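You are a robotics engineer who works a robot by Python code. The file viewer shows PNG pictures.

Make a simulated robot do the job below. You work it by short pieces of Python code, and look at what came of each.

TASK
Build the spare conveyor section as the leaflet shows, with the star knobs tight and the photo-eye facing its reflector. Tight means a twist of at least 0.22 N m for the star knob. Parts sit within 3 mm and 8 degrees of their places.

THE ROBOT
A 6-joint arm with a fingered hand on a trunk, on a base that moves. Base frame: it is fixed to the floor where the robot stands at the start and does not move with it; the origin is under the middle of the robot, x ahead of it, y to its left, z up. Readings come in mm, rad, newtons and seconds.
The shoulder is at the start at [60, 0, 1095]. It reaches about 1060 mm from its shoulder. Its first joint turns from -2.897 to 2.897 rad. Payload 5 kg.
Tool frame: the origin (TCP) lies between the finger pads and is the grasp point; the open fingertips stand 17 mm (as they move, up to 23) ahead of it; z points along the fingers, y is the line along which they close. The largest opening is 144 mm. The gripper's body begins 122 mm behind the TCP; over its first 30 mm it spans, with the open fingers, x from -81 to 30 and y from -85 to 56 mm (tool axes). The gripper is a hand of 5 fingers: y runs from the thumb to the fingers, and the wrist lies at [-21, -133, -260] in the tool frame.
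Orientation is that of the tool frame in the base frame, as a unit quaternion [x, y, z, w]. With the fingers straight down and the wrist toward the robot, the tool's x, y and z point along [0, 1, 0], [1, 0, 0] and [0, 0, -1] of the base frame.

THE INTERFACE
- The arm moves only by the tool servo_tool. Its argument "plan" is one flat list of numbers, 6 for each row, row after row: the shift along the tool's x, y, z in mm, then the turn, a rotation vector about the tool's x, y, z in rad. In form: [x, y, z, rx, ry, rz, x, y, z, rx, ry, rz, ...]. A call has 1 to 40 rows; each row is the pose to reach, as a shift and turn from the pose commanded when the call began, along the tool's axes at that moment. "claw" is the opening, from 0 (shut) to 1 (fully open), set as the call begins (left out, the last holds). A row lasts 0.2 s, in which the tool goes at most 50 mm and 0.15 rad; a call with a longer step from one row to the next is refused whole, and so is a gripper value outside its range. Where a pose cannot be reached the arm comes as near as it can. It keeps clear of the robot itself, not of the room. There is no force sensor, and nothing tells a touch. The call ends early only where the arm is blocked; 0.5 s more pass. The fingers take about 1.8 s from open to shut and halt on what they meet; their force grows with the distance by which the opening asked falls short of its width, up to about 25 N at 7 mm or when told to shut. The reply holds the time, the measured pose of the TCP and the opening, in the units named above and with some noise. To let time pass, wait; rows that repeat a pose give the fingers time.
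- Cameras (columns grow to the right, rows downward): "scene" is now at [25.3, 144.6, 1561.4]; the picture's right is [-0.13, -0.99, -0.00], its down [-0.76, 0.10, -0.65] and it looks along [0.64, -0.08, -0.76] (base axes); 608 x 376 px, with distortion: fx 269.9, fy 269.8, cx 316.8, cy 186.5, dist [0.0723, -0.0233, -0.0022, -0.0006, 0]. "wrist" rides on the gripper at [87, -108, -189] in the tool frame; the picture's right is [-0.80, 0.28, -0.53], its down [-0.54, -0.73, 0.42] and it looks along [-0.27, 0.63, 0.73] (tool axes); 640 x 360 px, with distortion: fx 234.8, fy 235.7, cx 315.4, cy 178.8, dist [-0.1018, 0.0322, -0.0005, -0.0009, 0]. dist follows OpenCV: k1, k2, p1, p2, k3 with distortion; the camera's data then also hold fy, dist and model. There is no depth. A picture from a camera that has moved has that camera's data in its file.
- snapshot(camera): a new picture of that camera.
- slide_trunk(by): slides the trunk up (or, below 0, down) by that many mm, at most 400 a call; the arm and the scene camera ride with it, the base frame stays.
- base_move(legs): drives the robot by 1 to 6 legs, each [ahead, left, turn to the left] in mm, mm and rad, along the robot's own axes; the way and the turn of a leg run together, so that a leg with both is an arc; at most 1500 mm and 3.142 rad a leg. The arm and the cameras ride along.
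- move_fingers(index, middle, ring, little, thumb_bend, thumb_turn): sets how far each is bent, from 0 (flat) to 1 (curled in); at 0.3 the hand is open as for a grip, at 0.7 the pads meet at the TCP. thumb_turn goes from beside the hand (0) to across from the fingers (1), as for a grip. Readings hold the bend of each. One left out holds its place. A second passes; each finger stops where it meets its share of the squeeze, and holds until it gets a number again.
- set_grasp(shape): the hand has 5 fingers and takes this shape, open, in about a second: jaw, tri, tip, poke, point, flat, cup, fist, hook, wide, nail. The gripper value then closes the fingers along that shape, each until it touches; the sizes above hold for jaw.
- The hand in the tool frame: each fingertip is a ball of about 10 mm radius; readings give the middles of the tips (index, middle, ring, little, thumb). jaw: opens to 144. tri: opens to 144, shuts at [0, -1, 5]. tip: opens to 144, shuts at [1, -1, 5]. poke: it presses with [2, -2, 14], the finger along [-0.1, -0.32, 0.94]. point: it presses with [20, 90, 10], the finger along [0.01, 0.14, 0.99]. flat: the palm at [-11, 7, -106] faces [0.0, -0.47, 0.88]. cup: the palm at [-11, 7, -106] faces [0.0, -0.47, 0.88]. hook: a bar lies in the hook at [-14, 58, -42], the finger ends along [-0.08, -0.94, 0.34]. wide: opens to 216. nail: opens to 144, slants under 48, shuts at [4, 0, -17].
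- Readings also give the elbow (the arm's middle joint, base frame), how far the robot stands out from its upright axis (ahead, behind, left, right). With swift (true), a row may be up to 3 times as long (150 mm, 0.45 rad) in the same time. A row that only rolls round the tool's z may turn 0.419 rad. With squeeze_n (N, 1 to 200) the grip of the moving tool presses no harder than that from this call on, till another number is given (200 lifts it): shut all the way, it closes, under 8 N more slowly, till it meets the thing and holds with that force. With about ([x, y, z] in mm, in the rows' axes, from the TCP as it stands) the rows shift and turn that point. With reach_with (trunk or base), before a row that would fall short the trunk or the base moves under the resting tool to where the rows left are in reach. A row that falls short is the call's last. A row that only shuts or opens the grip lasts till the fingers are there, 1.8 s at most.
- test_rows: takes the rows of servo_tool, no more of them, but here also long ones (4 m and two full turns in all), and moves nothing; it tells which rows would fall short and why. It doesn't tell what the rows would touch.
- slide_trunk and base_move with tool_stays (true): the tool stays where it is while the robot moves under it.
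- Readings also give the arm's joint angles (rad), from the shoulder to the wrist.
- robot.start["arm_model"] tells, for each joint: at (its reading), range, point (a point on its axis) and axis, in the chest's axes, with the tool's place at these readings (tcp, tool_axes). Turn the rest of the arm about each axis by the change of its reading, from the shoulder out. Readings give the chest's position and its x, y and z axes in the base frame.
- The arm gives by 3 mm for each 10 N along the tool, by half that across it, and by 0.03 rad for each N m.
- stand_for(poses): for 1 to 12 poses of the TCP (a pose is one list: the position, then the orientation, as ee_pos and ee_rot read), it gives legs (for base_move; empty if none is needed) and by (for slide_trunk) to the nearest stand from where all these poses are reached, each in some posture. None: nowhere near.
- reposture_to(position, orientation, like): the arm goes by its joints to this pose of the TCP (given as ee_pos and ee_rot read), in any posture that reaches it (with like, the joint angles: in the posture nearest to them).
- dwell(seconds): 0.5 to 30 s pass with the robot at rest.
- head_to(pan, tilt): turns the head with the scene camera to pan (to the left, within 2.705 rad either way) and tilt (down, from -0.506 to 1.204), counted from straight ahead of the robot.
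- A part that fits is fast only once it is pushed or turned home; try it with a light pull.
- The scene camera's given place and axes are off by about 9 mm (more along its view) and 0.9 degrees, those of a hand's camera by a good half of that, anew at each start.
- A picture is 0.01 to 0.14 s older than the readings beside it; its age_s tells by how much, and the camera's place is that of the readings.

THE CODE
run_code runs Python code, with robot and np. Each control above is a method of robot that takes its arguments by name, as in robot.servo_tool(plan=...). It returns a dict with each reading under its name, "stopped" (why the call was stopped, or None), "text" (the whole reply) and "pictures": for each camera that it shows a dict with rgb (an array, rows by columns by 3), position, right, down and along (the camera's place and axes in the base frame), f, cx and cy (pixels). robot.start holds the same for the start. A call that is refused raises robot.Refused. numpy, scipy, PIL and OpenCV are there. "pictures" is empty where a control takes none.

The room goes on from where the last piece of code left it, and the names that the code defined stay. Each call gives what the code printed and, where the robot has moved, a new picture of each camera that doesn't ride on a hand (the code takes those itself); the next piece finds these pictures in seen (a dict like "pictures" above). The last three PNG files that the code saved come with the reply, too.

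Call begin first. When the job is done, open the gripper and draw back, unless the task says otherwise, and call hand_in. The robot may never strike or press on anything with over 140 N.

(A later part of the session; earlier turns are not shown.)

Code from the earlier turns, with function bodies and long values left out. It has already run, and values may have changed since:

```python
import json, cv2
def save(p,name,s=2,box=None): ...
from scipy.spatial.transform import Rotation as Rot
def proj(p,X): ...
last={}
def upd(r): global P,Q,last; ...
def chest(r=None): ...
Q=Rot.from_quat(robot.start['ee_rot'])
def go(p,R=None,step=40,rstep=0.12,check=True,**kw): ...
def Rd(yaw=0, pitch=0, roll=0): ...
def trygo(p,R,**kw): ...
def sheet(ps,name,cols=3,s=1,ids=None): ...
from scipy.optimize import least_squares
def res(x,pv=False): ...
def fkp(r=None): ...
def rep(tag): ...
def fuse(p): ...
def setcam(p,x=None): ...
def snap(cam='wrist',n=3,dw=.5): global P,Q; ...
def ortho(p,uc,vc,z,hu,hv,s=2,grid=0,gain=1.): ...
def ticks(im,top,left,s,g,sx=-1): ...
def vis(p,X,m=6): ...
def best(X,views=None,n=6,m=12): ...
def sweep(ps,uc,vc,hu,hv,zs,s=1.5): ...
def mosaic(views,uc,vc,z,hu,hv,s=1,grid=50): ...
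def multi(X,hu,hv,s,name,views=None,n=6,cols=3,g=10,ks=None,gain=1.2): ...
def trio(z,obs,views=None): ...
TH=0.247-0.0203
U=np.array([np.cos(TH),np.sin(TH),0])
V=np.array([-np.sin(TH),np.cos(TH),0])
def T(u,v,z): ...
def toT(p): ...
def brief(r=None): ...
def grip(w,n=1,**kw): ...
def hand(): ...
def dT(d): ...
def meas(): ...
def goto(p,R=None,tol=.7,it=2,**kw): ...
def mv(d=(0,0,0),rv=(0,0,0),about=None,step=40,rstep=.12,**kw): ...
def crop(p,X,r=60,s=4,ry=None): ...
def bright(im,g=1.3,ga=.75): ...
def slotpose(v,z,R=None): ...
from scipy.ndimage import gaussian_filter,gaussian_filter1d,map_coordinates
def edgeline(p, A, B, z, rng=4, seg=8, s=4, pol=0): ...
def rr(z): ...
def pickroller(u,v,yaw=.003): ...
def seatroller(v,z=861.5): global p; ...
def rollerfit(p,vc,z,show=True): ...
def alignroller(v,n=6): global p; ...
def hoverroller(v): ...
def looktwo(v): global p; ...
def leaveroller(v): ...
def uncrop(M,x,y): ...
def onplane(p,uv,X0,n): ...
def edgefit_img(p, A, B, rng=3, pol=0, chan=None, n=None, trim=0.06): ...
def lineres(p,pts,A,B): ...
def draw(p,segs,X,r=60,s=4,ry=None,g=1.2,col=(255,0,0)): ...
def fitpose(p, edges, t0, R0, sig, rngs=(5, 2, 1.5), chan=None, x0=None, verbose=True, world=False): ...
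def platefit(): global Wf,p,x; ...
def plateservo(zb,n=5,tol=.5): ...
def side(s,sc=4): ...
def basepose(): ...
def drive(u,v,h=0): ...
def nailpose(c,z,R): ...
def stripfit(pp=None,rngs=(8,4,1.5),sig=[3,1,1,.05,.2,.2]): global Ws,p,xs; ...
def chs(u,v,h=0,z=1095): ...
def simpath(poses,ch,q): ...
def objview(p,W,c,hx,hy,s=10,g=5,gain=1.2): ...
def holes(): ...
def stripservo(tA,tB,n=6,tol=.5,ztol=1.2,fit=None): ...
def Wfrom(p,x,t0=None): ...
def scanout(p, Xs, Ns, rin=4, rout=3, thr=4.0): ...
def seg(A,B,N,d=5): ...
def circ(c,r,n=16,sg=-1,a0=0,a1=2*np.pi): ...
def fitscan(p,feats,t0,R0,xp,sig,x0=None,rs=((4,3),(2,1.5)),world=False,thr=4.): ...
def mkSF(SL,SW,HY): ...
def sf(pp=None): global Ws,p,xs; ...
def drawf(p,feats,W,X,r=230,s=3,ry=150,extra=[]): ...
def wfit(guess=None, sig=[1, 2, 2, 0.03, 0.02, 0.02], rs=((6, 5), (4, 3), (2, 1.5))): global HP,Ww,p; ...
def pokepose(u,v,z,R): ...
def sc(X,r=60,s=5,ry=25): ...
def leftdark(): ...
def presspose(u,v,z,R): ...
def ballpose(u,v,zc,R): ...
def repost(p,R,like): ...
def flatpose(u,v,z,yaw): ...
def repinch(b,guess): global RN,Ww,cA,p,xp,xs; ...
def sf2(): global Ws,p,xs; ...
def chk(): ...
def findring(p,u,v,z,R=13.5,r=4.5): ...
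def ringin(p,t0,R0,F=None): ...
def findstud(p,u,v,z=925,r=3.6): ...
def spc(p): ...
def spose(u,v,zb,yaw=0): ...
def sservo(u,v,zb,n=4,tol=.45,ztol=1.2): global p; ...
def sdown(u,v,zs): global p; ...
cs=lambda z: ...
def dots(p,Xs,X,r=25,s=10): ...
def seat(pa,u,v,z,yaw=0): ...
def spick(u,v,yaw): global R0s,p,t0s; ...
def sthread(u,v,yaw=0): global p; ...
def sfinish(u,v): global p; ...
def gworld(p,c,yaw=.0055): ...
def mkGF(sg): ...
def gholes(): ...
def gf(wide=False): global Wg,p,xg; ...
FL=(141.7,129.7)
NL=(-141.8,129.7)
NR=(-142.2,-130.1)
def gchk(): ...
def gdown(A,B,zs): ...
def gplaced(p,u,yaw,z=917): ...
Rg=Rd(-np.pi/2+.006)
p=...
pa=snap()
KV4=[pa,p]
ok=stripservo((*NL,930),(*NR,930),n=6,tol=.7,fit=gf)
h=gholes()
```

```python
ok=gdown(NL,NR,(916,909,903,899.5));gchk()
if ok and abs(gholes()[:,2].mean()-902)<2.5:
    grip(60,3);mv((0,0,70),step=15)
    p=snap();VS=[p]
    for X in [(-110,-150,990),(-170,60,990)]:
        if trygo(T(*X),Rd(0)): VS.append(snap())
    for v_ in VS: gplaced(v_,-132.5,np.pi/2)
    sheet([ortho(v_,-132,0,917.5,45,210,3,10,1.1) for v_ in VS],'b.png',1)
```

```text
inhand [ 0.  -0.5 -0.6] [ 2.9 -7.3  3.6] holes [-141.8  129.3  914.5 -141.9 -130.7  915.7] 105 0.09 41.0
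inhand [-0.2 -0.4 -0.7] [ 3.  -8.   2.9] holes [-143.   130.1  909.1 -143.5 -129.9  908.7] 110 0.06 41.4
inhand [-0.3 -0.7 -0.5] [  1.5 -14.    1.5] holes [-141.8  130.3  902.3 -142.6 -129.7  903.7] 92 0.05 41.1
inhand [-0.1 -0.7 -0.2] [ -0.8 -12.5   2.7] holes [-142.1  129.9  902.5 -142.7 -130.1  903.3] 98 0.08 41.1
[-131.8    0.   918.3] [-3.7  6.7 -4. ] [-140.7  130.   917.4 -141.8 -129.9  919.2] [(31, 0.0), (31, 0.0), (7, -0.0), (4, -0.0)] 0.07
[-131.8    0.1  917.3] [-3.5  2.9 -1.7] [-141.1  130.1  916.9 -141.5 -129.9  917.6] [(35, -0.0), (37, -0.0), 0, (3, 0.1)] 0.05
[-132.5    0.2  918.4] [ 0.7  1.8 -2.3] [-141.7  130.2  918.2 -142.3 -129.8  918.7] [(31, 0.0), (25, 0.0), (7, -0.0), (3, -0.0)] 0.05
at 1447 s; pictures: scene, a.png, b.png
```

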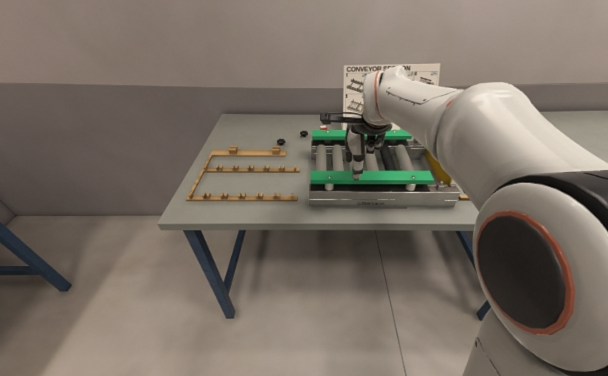

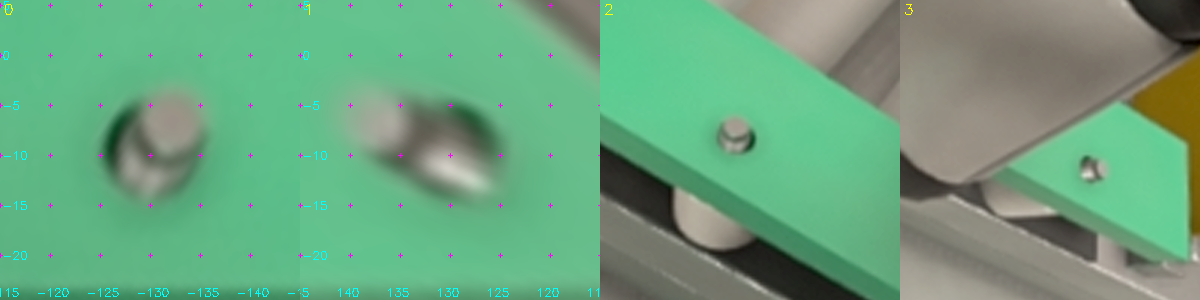

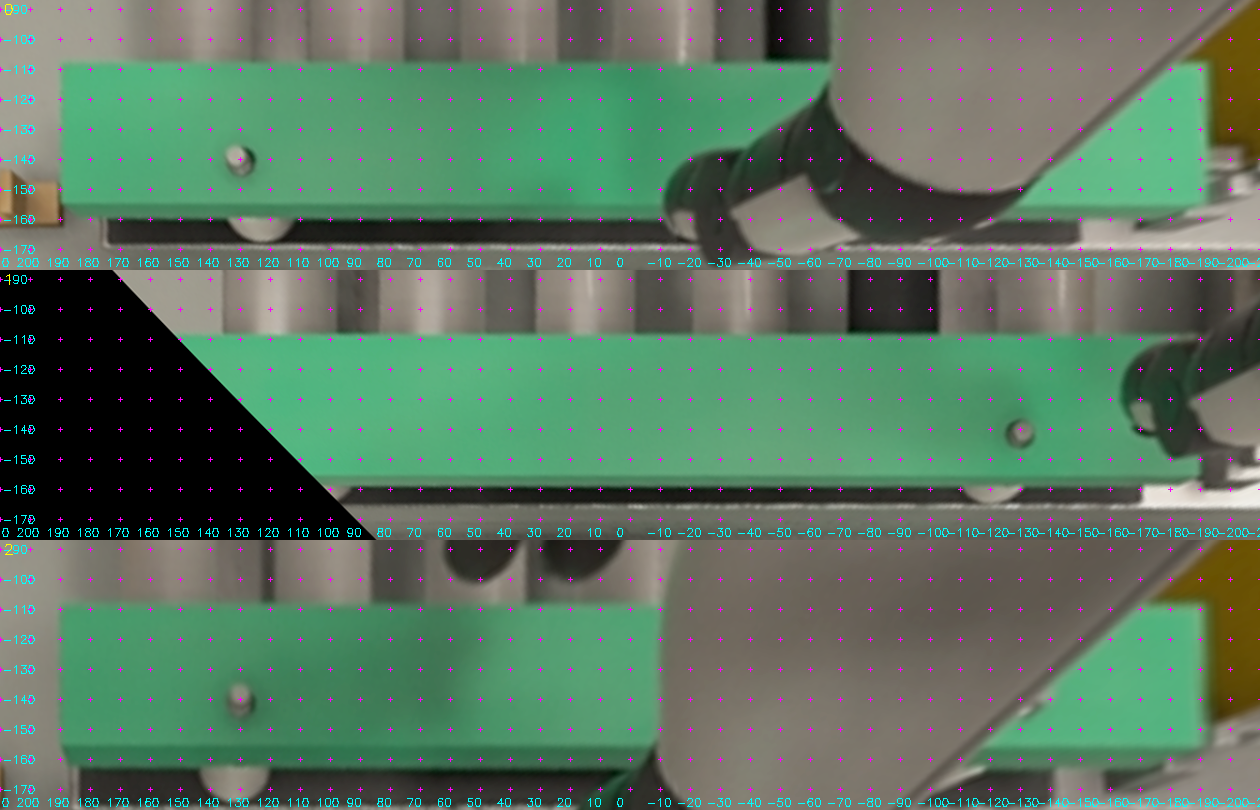

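```python
go(T(-130,60,1020),Rd(0))
drive(-840,260,0);drive(-540,260,0);upd(robot.head_to(pan=0.0,tilt=.7))
KV=[]
for X,y in [((330,260,900),0),((250,330,860),0),((170,260,960),0)]:
    if X[2]<900: go(T(X[0],X[1],900),Rd(y))
    if X[2]>950: go(T(*toT(P)[:2],X[2]),Rd(y))
    if trygo(T(*X),Rd(y)): KV.append(snap(n=5))
sheet([bright(crop(v_,T(235,331,815),30,9)[0],1.8,.6) for v_ in KV]+[bright(crop(KV[1],T(309,233,815),30,9)[0],1.8,.6)]+[bright(crop(v_,T(267,-592,815),45,6)[0],1.8,.6) for v_ in KV4[:1]]+[ortho(KV[0],235,331,820,27,27,10,5,2.2)],'a.png',3)
```

```text
base [-837.297, 262.097, 0.005] None
base [-539.006, 261.024, 0.006] None
at 1460 s; pictures: scene, a.png
```

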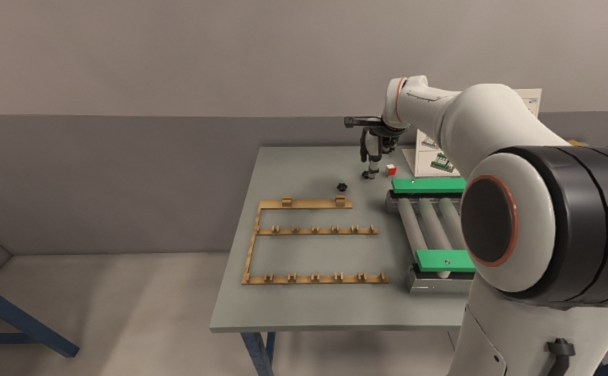

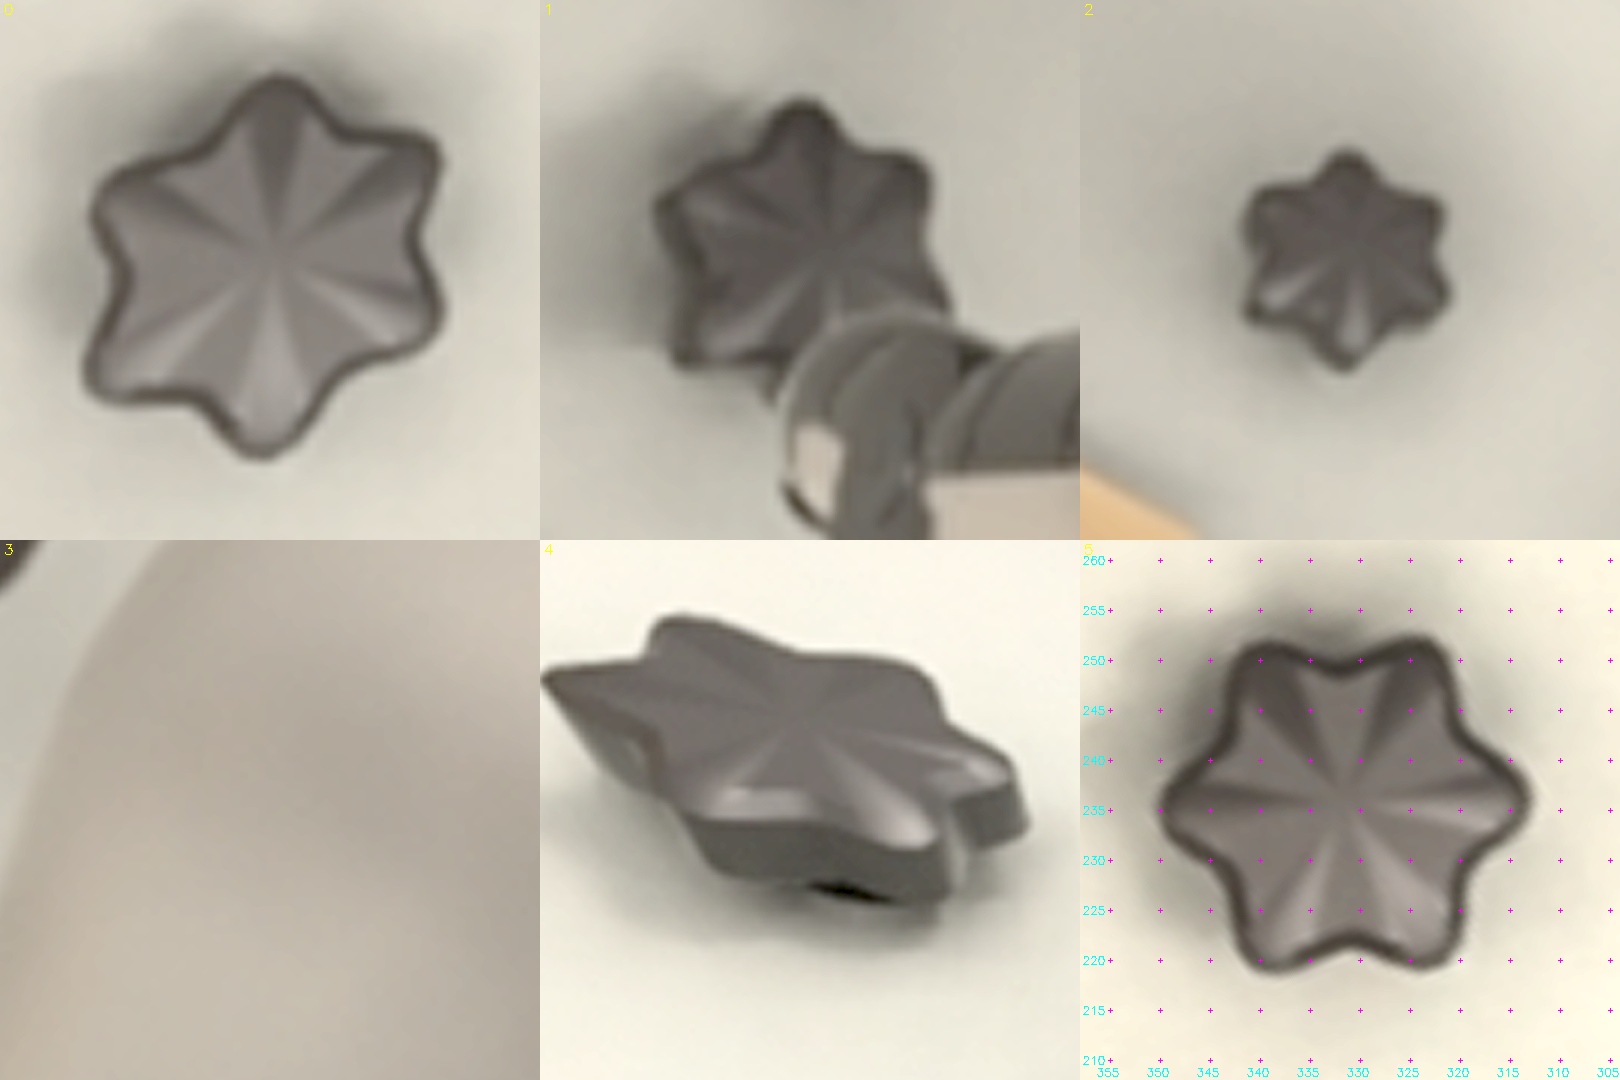

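```python
KP=dict(r0=16.2,a=2.3,b=0.,th=10.)
def star(K=KP,n=96):
    t=np.linspace(0,2*np.pi,n,endpoint=False);r=K['r0']+K['a']*np.cos(6*t)+K['b']*np.cos(12*t)
    X=np.c_[r*np.cos(t),r*np.sin(t),0*t];d=np.roll(X,-1,0)-np.roll(X,1,0);N=np.c_[d[:,1],-d[:,0],0*t];return X,N/np.linalg.norm(N,axis=1)[:,None]
def ksil(p,t,R,K=KP):
    X,N=star(K);Xb=X-[0,0,K['th']]
    layers=[proj(p,t+R.apply(X-[0,0,K['th']*s])).astype(np.float32) for s in np.linspace(0,1,6)]
    cam=R.inv().apply(p['position']-t);face=((cam-X)*N).sum(1)>0
    Xs=np.where(face[:,None],Xb,X);uv=proj(p,t+R.apply(Xs))
    keep=np.array([max(cv2.pointPolygonTest(L,(float(a),float(b)),True) for L in layers)<.1 for a,b in uv])
    return np.where(keep)[0],face
def kobs(p,t,R,K,rr,hand_ok=True):
    idx,face=ksil(p,t,R,K);X,N=star(K);Xs=X-np.outer(face,[0,0,K['th']])
    g=p['rgb'].astype(np.float32).max(2)
    A=t+R.apply(Xs[idx]);uv=proj(p,A);tg=proj(p,A+R.apply(np.cross(N[idx],[0,0,1.]))*.2)-uv;tg/=np.linalg.norm(tg,axis=1)[:,None]
    nr=np.c_[-tg[:,1],tg[:,0]];nr*=np.sign(((proj(p,A+R.apply(N[idx])*.2)-uv)*nr).sum(1))[:,None]
    ss=np.arange(-rr-1,rr+2.01,.25);pts=uv[:,None]+nr[:,None]*ss[None,:,None]
    pr=map_coordinates(g,[pts[...,1],pts[...,0]],order=1,mode='nearest');d=gaussian_filter1d(pr,1.5,axis=1,order=1)*4
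    out=[]
    for j in range(len(idx)):
        m=4+np.argmax(d[j,4:-8])
        if d[j,m]<9 or m in(4,len(ss)-9): continue
        if pr[j,max(0,m-6)]>.62*pr[j,m+6]: continue
        y0,y1,y2=d[j,m-1:m+2];s_=ss[m]+.125*(y0-y2)/(y0-2*y1+y2)
        out.append((idx[j],face[idx[j]],*(uv[j]+nr[j]*s_),*nr[j]))
    return np.array(out).reshape(-1,6)
def kres(p,t,R,K,o):
    X,N=star(K);Xs=X[o[:,0].astype(int)]-np.outer(o[:,1],[0,0,K['th']])
    return ((proj(p,t+R.apply(Xs))-o[:,2:4])*o[:,4:6]).sum(1)
def kmulti(views,x0,free=True):
    x=np.array(x0,float)
    def un(x): return T(*x[:3]),Rot.from_rotvec([0,0,TH+x[3]]),dict(r0=x[4],a=x[5],b=x[6],th=x[7])
    for rr in (3,2,1.5):
        t,R,K=un(x);O=[kobs(p,t,R,K,rr) for p in views]
        x=least_squares(lambda x:np.concatenate([kres(p,*un(x),o) for p,o in zip(views,O)]+[(x[4:]-x0[4:])*.05]),x,loss='soft_l1',f_scale=.3).x
    print([len(o) for o in O],[round(float(np.median(abs(kres(p,*un(x),o)))),2) for p,o in zip(views,O)]);return x
np.set_printoptions(precision=2,suppress=True)
print(kmulti(KV,np.array([235.5,331.3,821,np.pi/2-.03,16.2,2.3,0,10])))
sheet([ortho(v_,267,-592,820,27,27,10,5,1.5) for v_ in KV4],'a.png',2)
```

```text
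[94, 62, 93] [0.21, 0.24, 0.32]
[235.63 331.81 819.61   1.6   16.63   2.11   0.1    8.75]
at 1460 s; pictures: a.png
```

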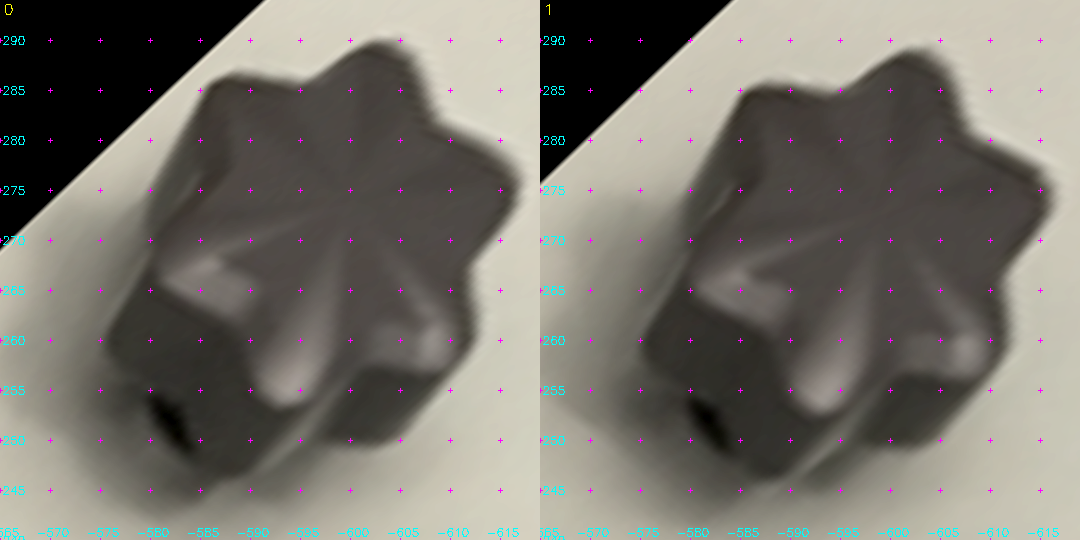

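```python
KP=dict(r0=16.6,a=2.1,b=.1,th=8.8);KZ=819.8;KH=19.8
def kworld(p,u,v,z,ang,rs=(3,2,1.5),sz=.02):
    x0=np.array([u,v,z,ang],float);x=x0.copy()
    un=lambda x:(T(*x[:3]),Rot.from_rotvec([0,0,TH+x[3]]))
    for rr in rs:
        o=kobs(p,*un(x),KP,rr)
        if len(o)<8: return x,0,9
        x=least_squares(lambda x:np.r_[kres(p,*un(x),KP,o)/.3,(x-x0)/[5,5,sz,.5]],x,loss='soft_l1',x_scale=[1,1,1,.05]).x
    return x,len(o),round(float(np.median(abs(kres(p,*un(x),KP,o)))),2)
def kdraw(p,t,R,r=35,s=8):
    im,M=crop(p,t+R.apply([0,0,-5]),r,s);im=np.ascontiguousarray(bright(im,1.6,.65));X,N=star(KP,48)
    for x,y in proj(p,t+R.apply(np.r_[X,[[0,0,0]]]))@M[:,:2].T+M[:,2]: cv2.circle(im,(int(round(x)),int(round(y))),1,(255,0,0),-1)
    return im
def kW(x): return T(*x[:3]),Rot.from_rotvec([0,0,TH+x[3]])
def kpick(u,v,ang,yaw,hi=900):
    global p,tk0,Rk0,xk
    R=Rd(yaw);off=-R.apply([0,1.5,0])
    grip(52,1)
    assert trygo(T(u,v,hi)+off,R)
    go(T(u,v,845)+off,R);p=snap();x,n,m=kworld(p,u,v,KZ,ang);print(x,n,m)
    assert n>30 and m<.4 and np.linalg.norm(x[:2]-[u,v])<3
    u,v=x[:2]
    go(T(u,v,821.5)+off,R,step=6);p=snap();x,n,m=kworld(p,u,v,KZ,ang);print(x,n,m,toT(P))
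    assert n>30 and m<.4 and np.linalg.norm(x[:2]-[u,v])<3
    e=toT(T(x[0],x[1],821.3)+off)-toT(P)
    if np.abs(e).max()>1.2: mv(e*.8,step=2);meas()
    grip(36,2);hand();grip(24,3);upd(robot.dwell(seconds=1.5));hand()
    pa=snap();x,n,m=kworld(pa,*x);print(x,n,m,toT(P));t,Rw=kW(x)
    tk0=pa['Q'].inv().apply(t-pa['P']);Rk0=pa['Q'].inv()*Rw;print(tk0);xk=np.zeros(3)
    mv((0,0,40),step=8);p=snap();hand()
    sheet([kdraw(q_,q_['P']+q_['Q'].apply(tk0),q_['Q']*Rk0) for q_ in (pa,p)],'a.png',2)
kpick(235.6,331.8,1.6,0.03,940)
```

```text
[235.48 332.58 819.8    1.6 ] 71 0.15
[235.52 332.15 819.8    1.61] 41 0.14 [233.32 332.05 819.58]
tri 35.4 [0.6, 0.6, 0.95, 0.96, 0.6, 1.0] [[12.8, 28.0, 5.5], [-11.4, 28.0, 4.8], [-36.2, -9.8, -78.7], [-52.0, -11.3, -88.7], [0.0, -29.7, 4.4]]
tri 26.1 [0.63, 0.64, 1.0, 1.0, 0.63, 1.0] [[12.9, 21.8, 5.6], [-11.9, 22.2, 5.7], [-35.1, -5.9, -93.6], [-52.2, -7.6, -100.0], [-0.3, -22.7, 3.9]]
[235.53 332.5  819.8    1.69] 21 0.12 [234.9 332.1 820.5]
[0.38 0.64 0.7 ]
tri 25.4 [0.63, 0.63, 1.0, 1.0, 0.63, 1.0] [[13.1, 23.0, 5.7], [-11.5, 22.9, 5.7], [-34.7, -7.2, -88.2], [-52.1, -8.7, -97.2], [0.5, -24.3, 4.2]]
at 1473 s; pictures: scene, a.png
```

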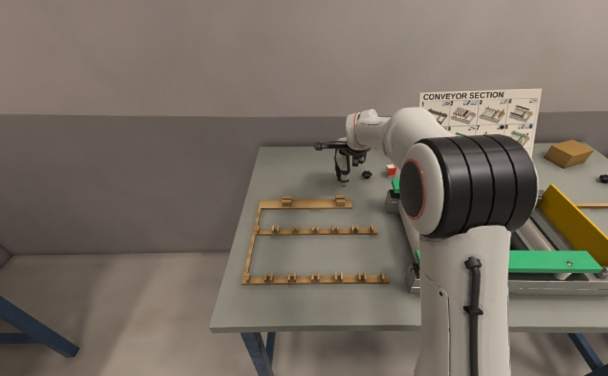

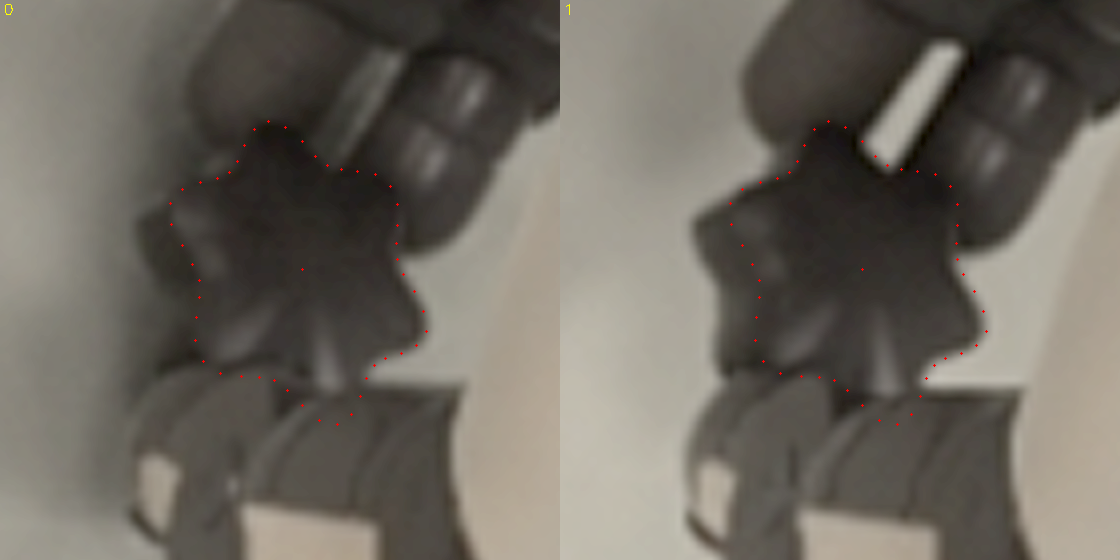

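```python
def kin(p,x):
    R=Rk0*Rot.from_rotvec([0,0,x[2]]);t=tk0+np.array([x[0],x[1],0]);return p['P']+p['Q'].apply(t),p['Q']*R
def kf(pp=None,rs=(3,2,1.5)):
    global p,xk
    p=pp or snap();x=xk.copy()
    for rr in rs:
        o=kobs(p,*kin(p,x),KP,rr)
        if len(o)<8: print('few edges',len(o));break
        x=least_squares(lambda x:np.r_[kres(p,*kin(p,x),KP,o)/.3,(x-xk)/[3,3,.3]],x,loss='soft_l1',x_scale=[1,1,.05]).x
    xk=x;t,R=kin(p,x);b=toT(t+R.apply([0,0,-KH]));m=float(np.median(abs(kres(p,t,R,KP,o)))) if len(o) else 9
    print('shift',x,'bottom',b,len(o),round(m,2),'w',last['width']);return b
kf(p);grip(19,3);upd(robot.dwell(seconds=1));kf();hand();im0=kdraw(p,*kin(p,xk))
def kpose(u,v,zb,yaw):
    # hand pose that holds the knob upright with its bottom at (u,v,zb)
    R=Rd(yaw);zc=(R*Rk0).apply([0,0,1.]);R=Rot.from_rotvec(np.cross(zc,[0,0,1.]))*R
    return T(u,v,zb+KH)-R.apply(tk0+np.array([xk[0],xk[1],0])),R
go(T(235,332,1000),Rd(0))
go(*kpose(*FL,965,0));kf()
q0=last['joint angles']
for y in (1.5,1.2,.9,-1.2,-1.5,-2,-2.5,-3):
    print(y,simpath([((*FL,940),0),((*FL,940),y)],chest(),q0))
sheet([im0,kdraw(p,*kin(p,xk))],'a.png',2)
```

```text
shift [ 0.45 -0.21 -0.02] bottom [235.87 332.41 839.26] 45 0.1 w 25.4
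shift [0.6  0.4  0.02] bottom [236.52 332.6  839.27] 45 0.15 w 23.8
tri 23.8 [0.63, 0.64, 1.0, 1.0, 0.64, 1.0] [[12.8, 22.4, 6.1], [-13.0, 21.2, 5.3], [-34.3, -5.5, -93.2], [-53.3, -7.8, -99.2], [-0.1, -23.6, 4.2]]
shift [0.78 0.43 0.04] bottom [136.07 129.39 964.52] 48 0.16 w 23.5
1.5 ([0.4, 0.77, 0.0, 0.89, -0.1, 2.09, -2.6], 0.0001, 0.2)
1.2 ([0.42, 0.62, 0.0, 1.13, 0.11, 1.75, -2.26], 0.0001, 0.22)
0.9 ([0.43, 0.49, 0.0, 1.33, 0.26, 1.45, -1.95], 0.0001, 0.2)
-1.2 ([0.03, 0.33, 0.0, 1.57, -1.03, 1.26, 1.1], 0.0001, 0.24)
-1.5 ([0.01, 0.44, 0.0, 1.41, -1.13, 1.56, 1.23], 0.0002, 0.22)
-2 ([0.01, 0.65, 0.0, 1.08, -1.29, 2.08, 1.31], 0.0002, 0.22)
-2.5 ([0.05, 0.93, 0.0, 0.62, -1.8, 2.86, 0.98], 'fail at', np.float64(-2.5))
-3 ([0.05, 0.93, 0.0, 0.62, -1.8, 2.86, 0.98], 'fail at', np.float64(-2.5))
at 1480 s; pictures: scene, a.png
```

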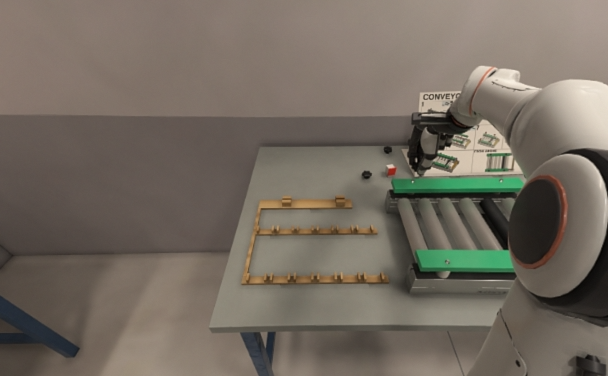

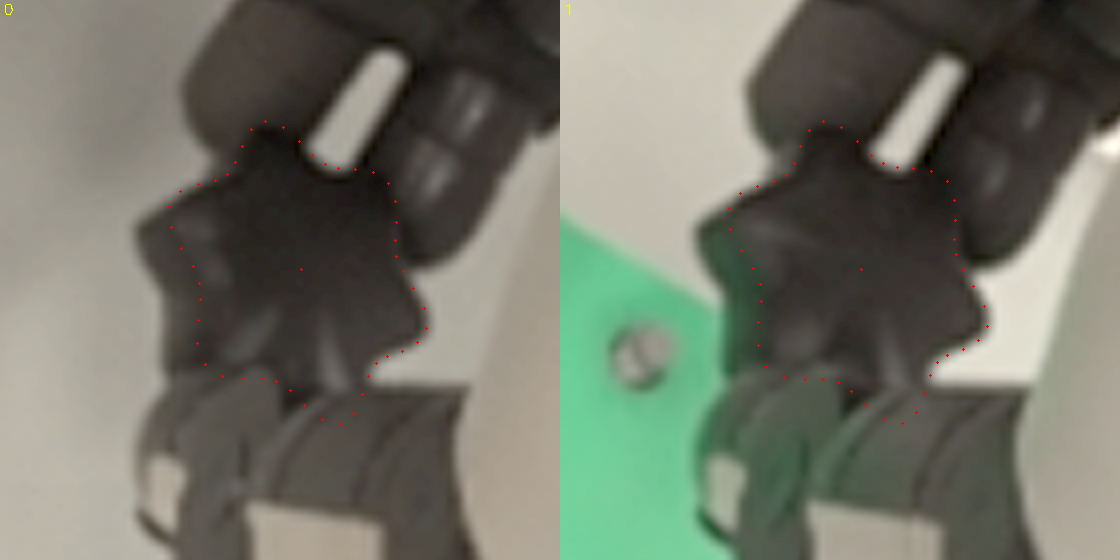

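```python
def kservo(u,v,zb,n=5,tol=.5,ztol=1.2):
    for i in range(n):
        b=kf();e=np.array([u,v,zb])-b
        if np.linalg.norm(e[:2])<tol and abs(e[2])<ztol: return True
        mv(e*np.array([.7,.7,1 if abs(e[2])>3 else .7]),step=4)
    kf();return False
go(*kpose(*FL,960,1.2));kf();print(findstud(p,*FL))
go(*kpose(*FL,940,1.2),step=8)
print(kservo(*FL,928.5));ims=[kdraw(p,*kin(p,xk))]
for i in range(3):
    b=toT(kin(p,xk)[0]);mv(((FL[0]-b[0])*.5,(FL[1]-b[1])*.5,-2.5),step=1);kf();ims.append(kdraw(p,*kin(p,xk)))
sheet(ims,'a.png',2);hand()
```

```text
shift [1.11 0.42 0.05] bottom [142.97 131.07 959.24] 48 0.1 w 22.7
(array([140.43, 129.8 , 925.  ]), [(8, 0.1)], 0.1)
shift [0.9  0.63 0.05] bottom [142.21 130.32 938.39] 41 0.12 w 22.7
shift [0.9  0.66 0.05] bottom [142.51 129.38 930.53] 37 0.11 w 22.7
shift [0.94 0.65 0.05] bottom [141.93 129.45 927.69] 33 0.13 w 22.7
True
shift [0.96 0.6  0.05] bottom [141.45 129.4  926.08] 33 0.14 w 22.7
shift [1.37 0.69 0.07] bottom [142.48 130.33 923.63] 32 0.12 w 22.7
shift [0.71 1.17 0.08] bottom [142.61 129.45 923.86] 32 0.13 w 23.0
tri 23.0 [0.63, 0.64, 1.0, 1.0, 0.64, 1.0] [[13.4, 23.0, 6.4], [-13.3, 20.5, 4.7], [-34.3, -5.5, -93.2], [-53.3, -7.8, -99.2], [0.3, -21.7, 3.4]]
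at 1491 s; pictures: scene, a.png
```

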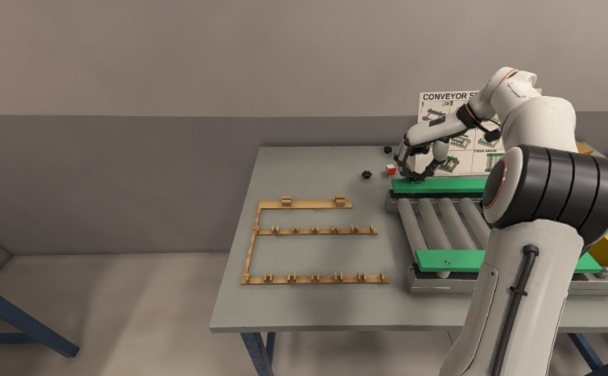

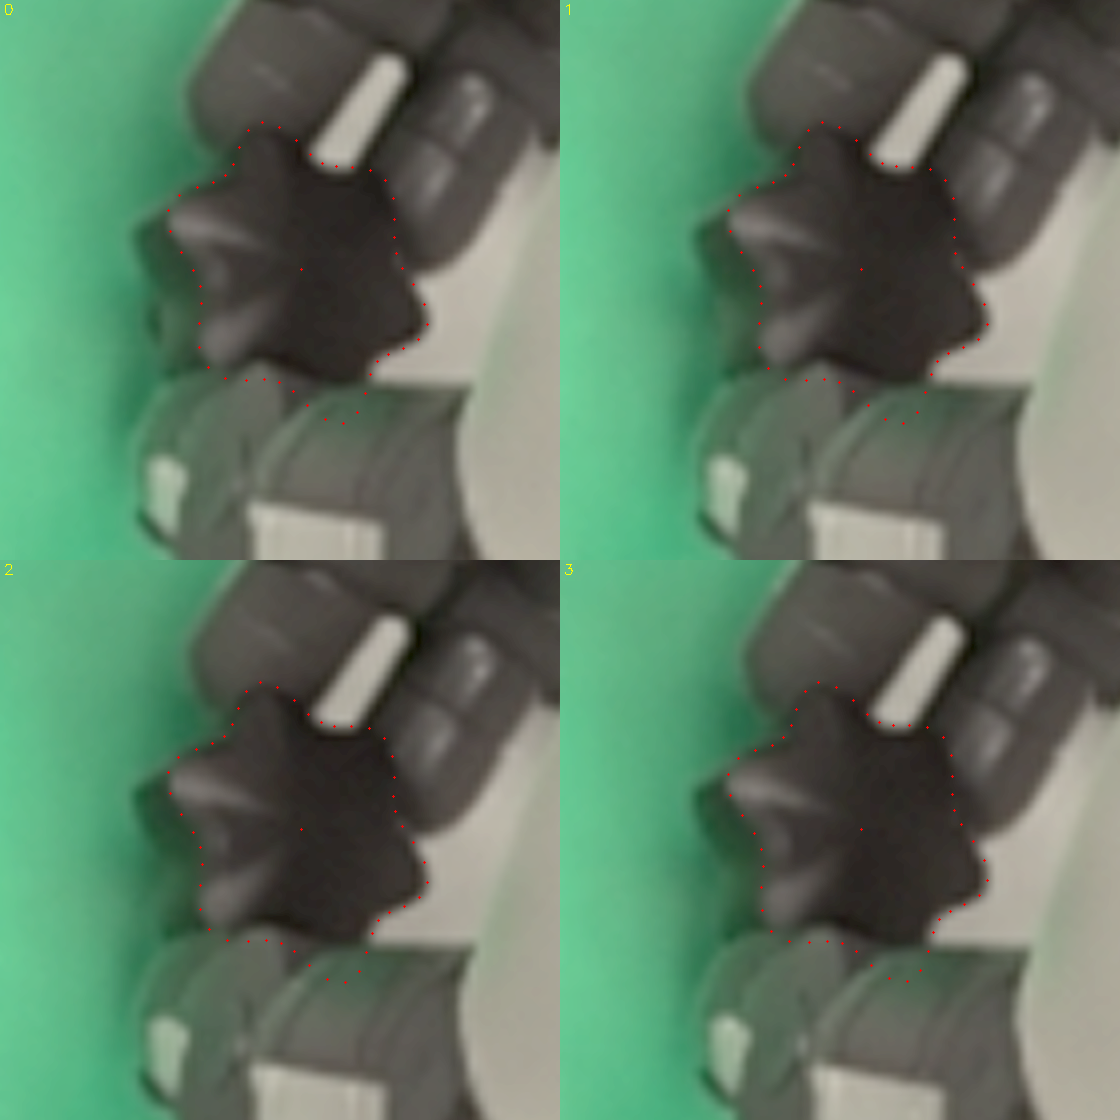

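```python
def hyaw():
    y=Q.apply([0,1.,0]);return np.arctan2(y@V,y@U)
def turn(dth,S,c,dz=0,g=.6,rs=.13):
    # turn the hand about the vertical through tool point c, and pull c onto the stud axis S
    w=toT(P+Q.apply(c));e=np.array([(S[0]-w[0])*g,(S[1]-w[1])*g,dz])
    zt=Q.apply([0,0,-1.]);lev=np.cross(zt,[0,0,1.])*.5
    n=int(max(1,np.ceil(abs(dth)/rs)));rows=[]
    for k in range(1,n+1):
        dR=Rot.from_rotvec([0,0,dth*k/n])*Rot.from_rotvec(lev*k/n)
        rows.append(np.r_[Q.inv().apply(dT(e))*k/n,Q.inv().apply(dR.as_rotvec())])
    r=upd(robot.servo_tool(plan=[float(x) for x in np.concatenate(rows)],about=[float(x) for x in c]))
    if r['stopped']: print('STOP',r['stopped'])
ck=tk0+np.array([.95,.65,0])
ims=[]
for i in range(6):
    turn(-np.pi/6,FL,ck);print(round(hyaw(),2),end=' ');kf();ims.append(kdraw(p,*kin(p,xk),s=6))
sheet(ims,'a.png',3);hand();brief()
```

```text
0.67 shift [0.66 1.07 0.12] bottom [142.   129.79 923.15] 44 0.16 w 23.4
0.15 shift [1.08 0.87 0.09] bottom [142.07 130.05 923.08] 34 0.12 w 23.8
-0.37 shift [1.01 1.35 0.08] bottom [141.73 129.66 923.31] 28 0.12 w 23.4
-0.9 shift [1.34 1.46 0.1 ] bottom [141.74 129.92 923.07] 29 0.09 w 21.8
-1.43 shift [1.04 0.43 0.13] bottom [141.26 130.12 922.56] 20 0.1 w 22.5
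-1.94 shift [0.65 1.21 0.13] bottom [140.25 129.75 922.45] 23 0.11 w 22.6
tri 22.6 [0.63, 0.64, 1.0, 1.0, 0.64, 1.0] [[11.6, 21.8, 6.3], [-12.4, 19.9, 4.4], [-34.3, -5.5, -93.2], [-53.3, -7.8, -99.2], [-0.3, -23.0, 3.7]]
t 1502.5 T [139.9  131.91 942.94] w 22.6 q [0.0, 0.62, 0.0, 1.13, -1.27, 2.02, 1.3]
at 1503 s; pictures: scene, a.png
```

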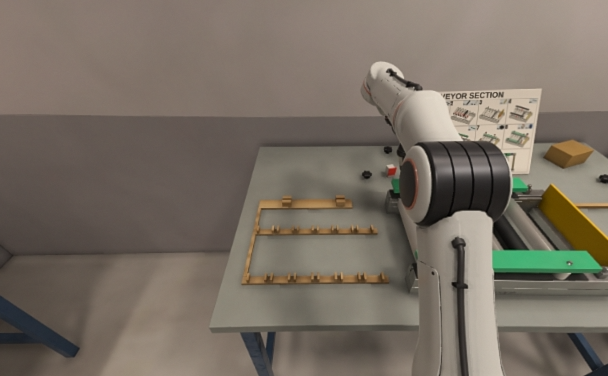

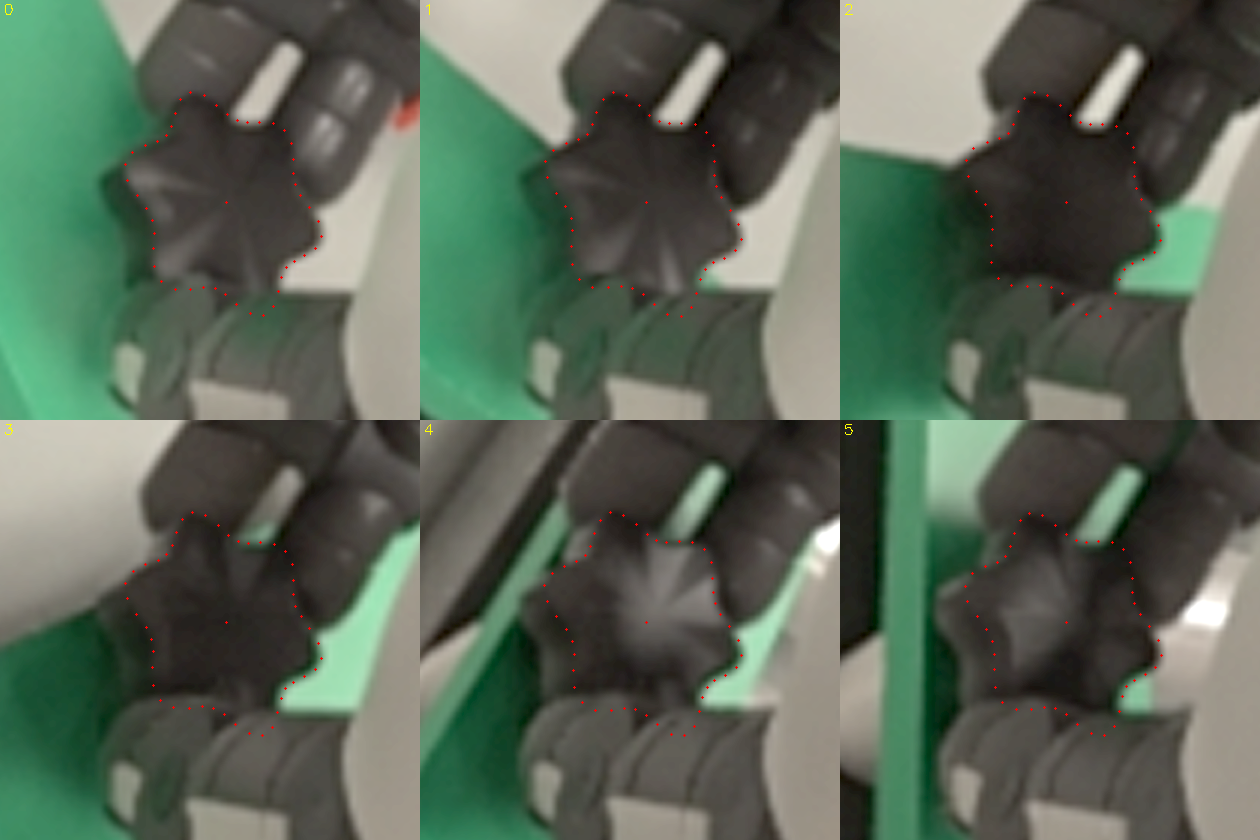

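```python
for i in range(3):
    mv((0,0,2),step=1);kf()
hand();save(kdraw(p,*kin(p,xk)),'a.png',1)
```

```text
shift [1.04 1.02 0.12] bottom [141.18 129.68 923.02] 23 0.13 w 22.2
shift [1.43 0.42 0.11] bottom [141.82 130.09 923.04] 21 0.09 w 22.2
shift [1.47 0.36 0.11] bottom [141.79 130.06 923.13] 21 0.05 w 22.1
tri 22.1 [0.63, 0.64, 1.0, 1.0, 0.64, 1.0] [[11.6, 21.8, 6.3], [-12.4, 19.9, 4.4], [-34.3, -5.5, -93.2], [-53.3, -7.8, -99.2], [1.4, -23.0, 3.7]]
at 1506 s; pictures: scene, a.png
```

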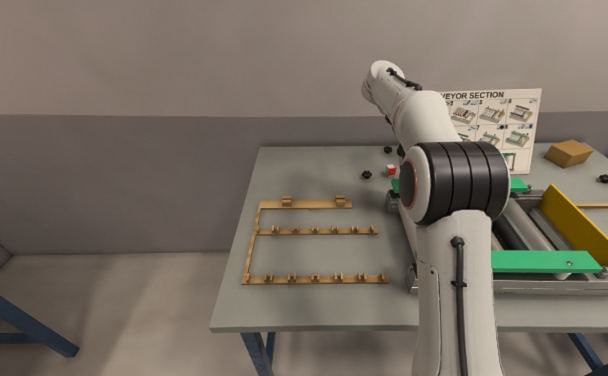

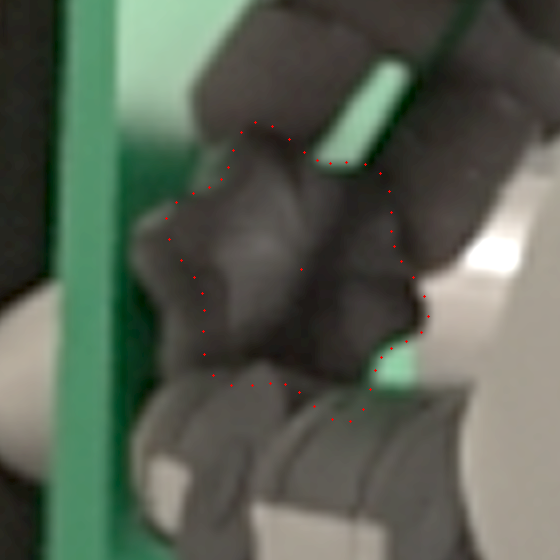

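```python
mv((0,0,-3.3),step=1.5);grip(46,2)
def kstud(p,S,z,ang,rs=(3,2,1.5)):
    x0=np.array([S[0],S[1],z,ang],float);x=x0.copy();o=[]
    for rr in rs:
        o=kobs(p,*kW(x),KP,rr)
        if len(o)<8: return x,len(o),9
        x=least_squares(lambda x:np.r_[kres(p,*kW(x),KP,o)/.3,(x-x0)/[.5,.5,2,.5]],x,loss='soft_l1',x_scale=[1,1,1,.05]).x
    return x,len(o),round(float(np.median(abs(kres(p,*kW(x),KP,o)))),2)
def kbest(p,S,z):
    rs=[kstud(p,S,z,a) for a in np.arange(0,np.pi/3-.01,np.pi/18)]
    return max(rs,key=lambda r:r[1]/(r[2]+.15))
CK=np.array([.5,1.2,0.])
def swing(y,S,z,c=CK):
    meas();d=(y-hyaw()+np.pi)%(2*np.pi)-np.pi
    if abs(y-hyaw())>2: d=y-hyaw()
    n=int(np.ceil(abs(d)/1.1))
    for i in range(n):
        turn(d/n,S,c,dz=(z-toT(P)[2])*.8,g=.8,rs=.14);meas()
def regrip(S,ztop,y0=1.25,w=19):
    global p,tk0,Rk0,xk
    swing(y0,S,ztop+1)
    p=snap();x,n,m=kbest(p,S,ztop);print('knob',x,n,m,'TCP',toT(P))
    assert n>20 and m<.4
    d=(x[3]-np.pi/2-hyaw()+np.pi/6+.15)%(np.pi/3)-np.pi/6-.15
    zt=.5*(x[2]+ztop)
    turn(d,S,CK,dz=(zt+1-toT(P)[2])*.8,g=.8);meas()
    if np.linalg.norm(toT(P+Q.apply(CK))-[*S,zt+1])>1.3: turn(0,S,CK,dz=(zt+1-toT(P)[2])*.7,g=.7)
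    grip(34,1);grip(w,3);upd(robot.dwell(seconds=.7))
    p=snap();x,n,m=kstud(p,S,zt,x[3]);t,Rw=kW(x);print('gripped',x,n,m,'TCP',toT(P),'yaw',round(hyaw(),2),last['width'])
    tk0=p['Q'].inv().apply(t-p['P']);Rk0=p['Q'].inv()*Rw;xk=np.zeros(3);return zt
def stroke(S,yend=-1.9,lagmax=.2,step=np.pi/6,dz=-.15):
    ims=[kdraw(p,*kin(p,xk),s=5)];c=tk0.copy();y=hyaw();tight=False
    while y-step>yend-.1:
        turn(-step,S,c,dz=dz);y-=step;print(round(y,2),end=' ');kf();ims.append(kdraw(p,*kin(p,xk),s=5))
        if xk[2]>lagmax: tight=True;break
    sheet(ims,'a.png',4);return tight
zt=regrip(FL,942.5)
print(stroke(FL))
```

```text
knob [141.55 129.69 943.24  -0.19] 61 0.12 TCP [142.85 127.4  944.27]
gripped [141.15 129.7  944.07  -0.17] 34 0.18 TCP [142.21 129.01 942.83] yaw 1.38 24.3
0.86 shift [0.22 0.31 0.04] bottom [141.33 130.17 924.63] 36 0.15 w 24.2
0.34 shift [0.95 0.52 0.08] bottom [141.12 130.52 924.56] 33 0.12 w 23.9
-0.19 shift [ 0.59 -0.21  0.09] bottom [141.69 130.16 923.43] 24 0.14 w 24.8
-0.71 shift [ 0.25 -0.57  0.12] bottom [141.31 130.33 923.31] 29 0.11 w 24.0
-1.23 shift [0.82 0.04 0.1 ] bottom [141.95 129.96 923.62] 23 0.18 w 25.0
-1.76 shift [1.03 0.3  0.12] bottom [141.91 129.79 923.31] 23 0.17 w 23.9
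False
at 1535 s; pictures: scene, a.png
```

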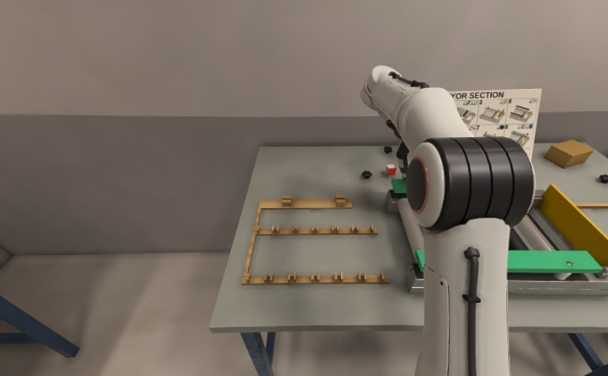

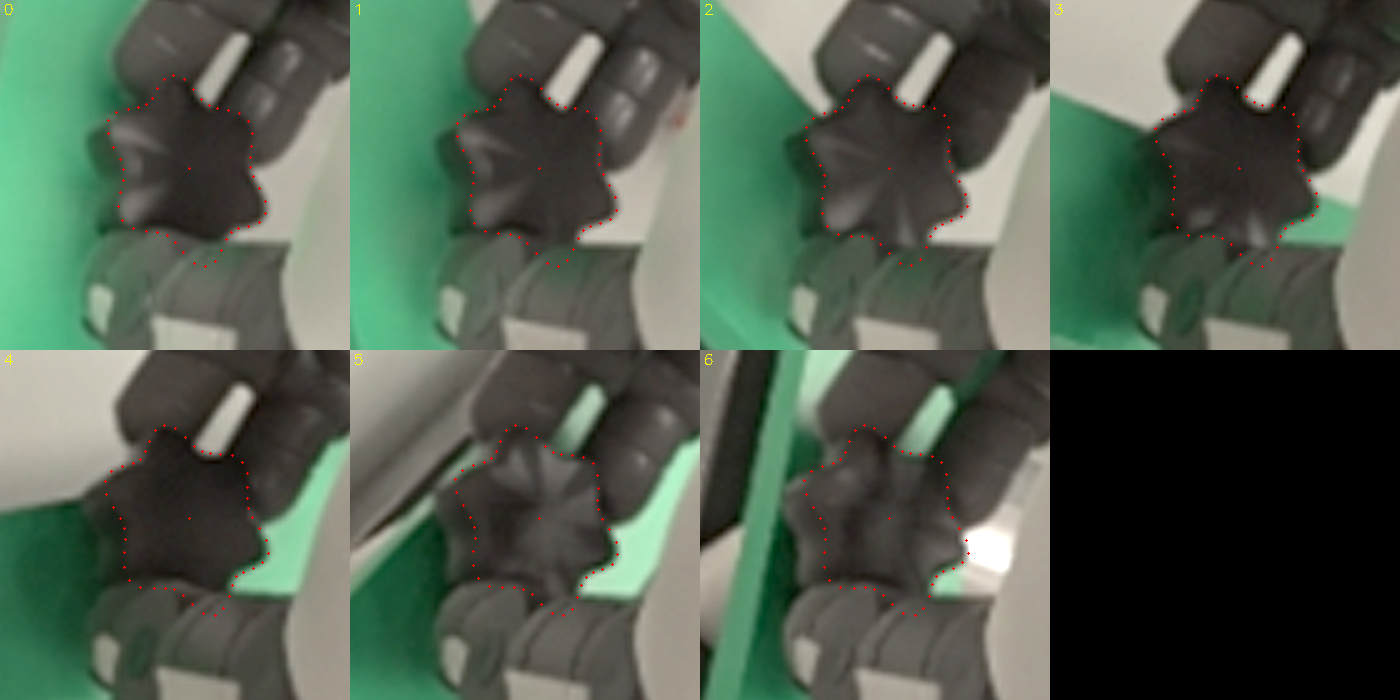

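```python
def release():
    grip(46,2)
for k in range(3):
    release();zt=regrip(FL,zt-.6)
    if stroke(FL): print('lagging');break
```

```text
knob [141.05 129.88 942.28  -0.05] 52 0.11 TCP [141.51 126.31 942.22]
gripped [141.26 130.25 942.96  -0.02] 29 0.14 TCP [142.47 129.76 942.44] yaw 1.52 24.7
1.0 shift [0.81 0.28 0.03] bottom [140.75 130.83 922.68] 35 0.16 w 24.2
0.48 shift [0.9  0.01 0.05] bottom [140.6  130.04 923.62] 33 0.11 w 25.0
-0.05 shift [ 0.57 -0.28  0.11] bottom [141.2  130.02 923.48] 32 0.09 w 23.9
-0.57 shift [ 0.6  -0.07  0.12] bottom [140.99 130.07 923.1 ] 32 0.12 w 23.9
-1.1 shift [0.32 0.35 0.1 ] bottom [141.66 129.8  923.07] 25 0.14 w 24.1
-1.62 shift [0.1  1.66 0.07] bottom [141.8  129.31 922.77] 26 0.35 w 24.2
knob [141.27 129.99 941.7    1.17] 65 0.16 TCP [141.67 127.67 942.75]
gripped [141.01 130.41 942.35   1.18] 40 0.15 TCP [141.27 128.9  942.39] yaw 0.65 26.5
0.12 shift [-0.72  0.2   0.08] bottom [141.41 129.57 922.53] 33 0.1 w 24.6
-0.4 shift [ 0.03 -0.05  0.07] bottom [141.49 129.44 921.72] 28 0.14 w 25.8
-0.92 shift [-0.07  0.47  0.11] bottom [141.34 129.99 922.77] 28 0.13 w 25.5
-1.45 shift [0.32 0.66 0.02] bottom [141.69 130.16 921.57] 19 0.1 w 25.5
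-1.97 shift [0.13 1.12 0.02] bottom [141.5  129.72 921.79] 18 0.13 w 25.5
knob [141.4  129.37 942.85  -0.29] 55 0.12 TCP [141.48 127.09 941.36]
gripped [141.51 129.31 942.78  -0.29] 31 0.1 TCP [141.2  128.27 942.78] yaw 1.28 24.9
0.76 shift [-0.04 -0.43 -0.01] bottom [141.51 130.19 922.07] 31 0.12 w 25.5
0.24 shift [-0.13 -0.27  0.  ] bottom [141.35 129.76 922.16] 31 0.12 w 25.5
-0.29 shift [-0.35 -0.43  0.02] bottom [142.15 129.67 921.07] 27 0.11 w 25.6
-0.81 shift [ 0.2  -0.42 -0.  ] bottom [141.78 130.53 921.55] 29 0.11 w 25.8
-1.33 shift [ 0.11 -0.58 -0.03] bottom [141.5  129.96 921.49] 22 0.17 w 26.3
-1.86 shift [-0.03 -0.54  0.05] bottom [142.06 129.77 921.54] 21 0.18 w 26.2
at 1618 s; pictures: scene, a.png
```

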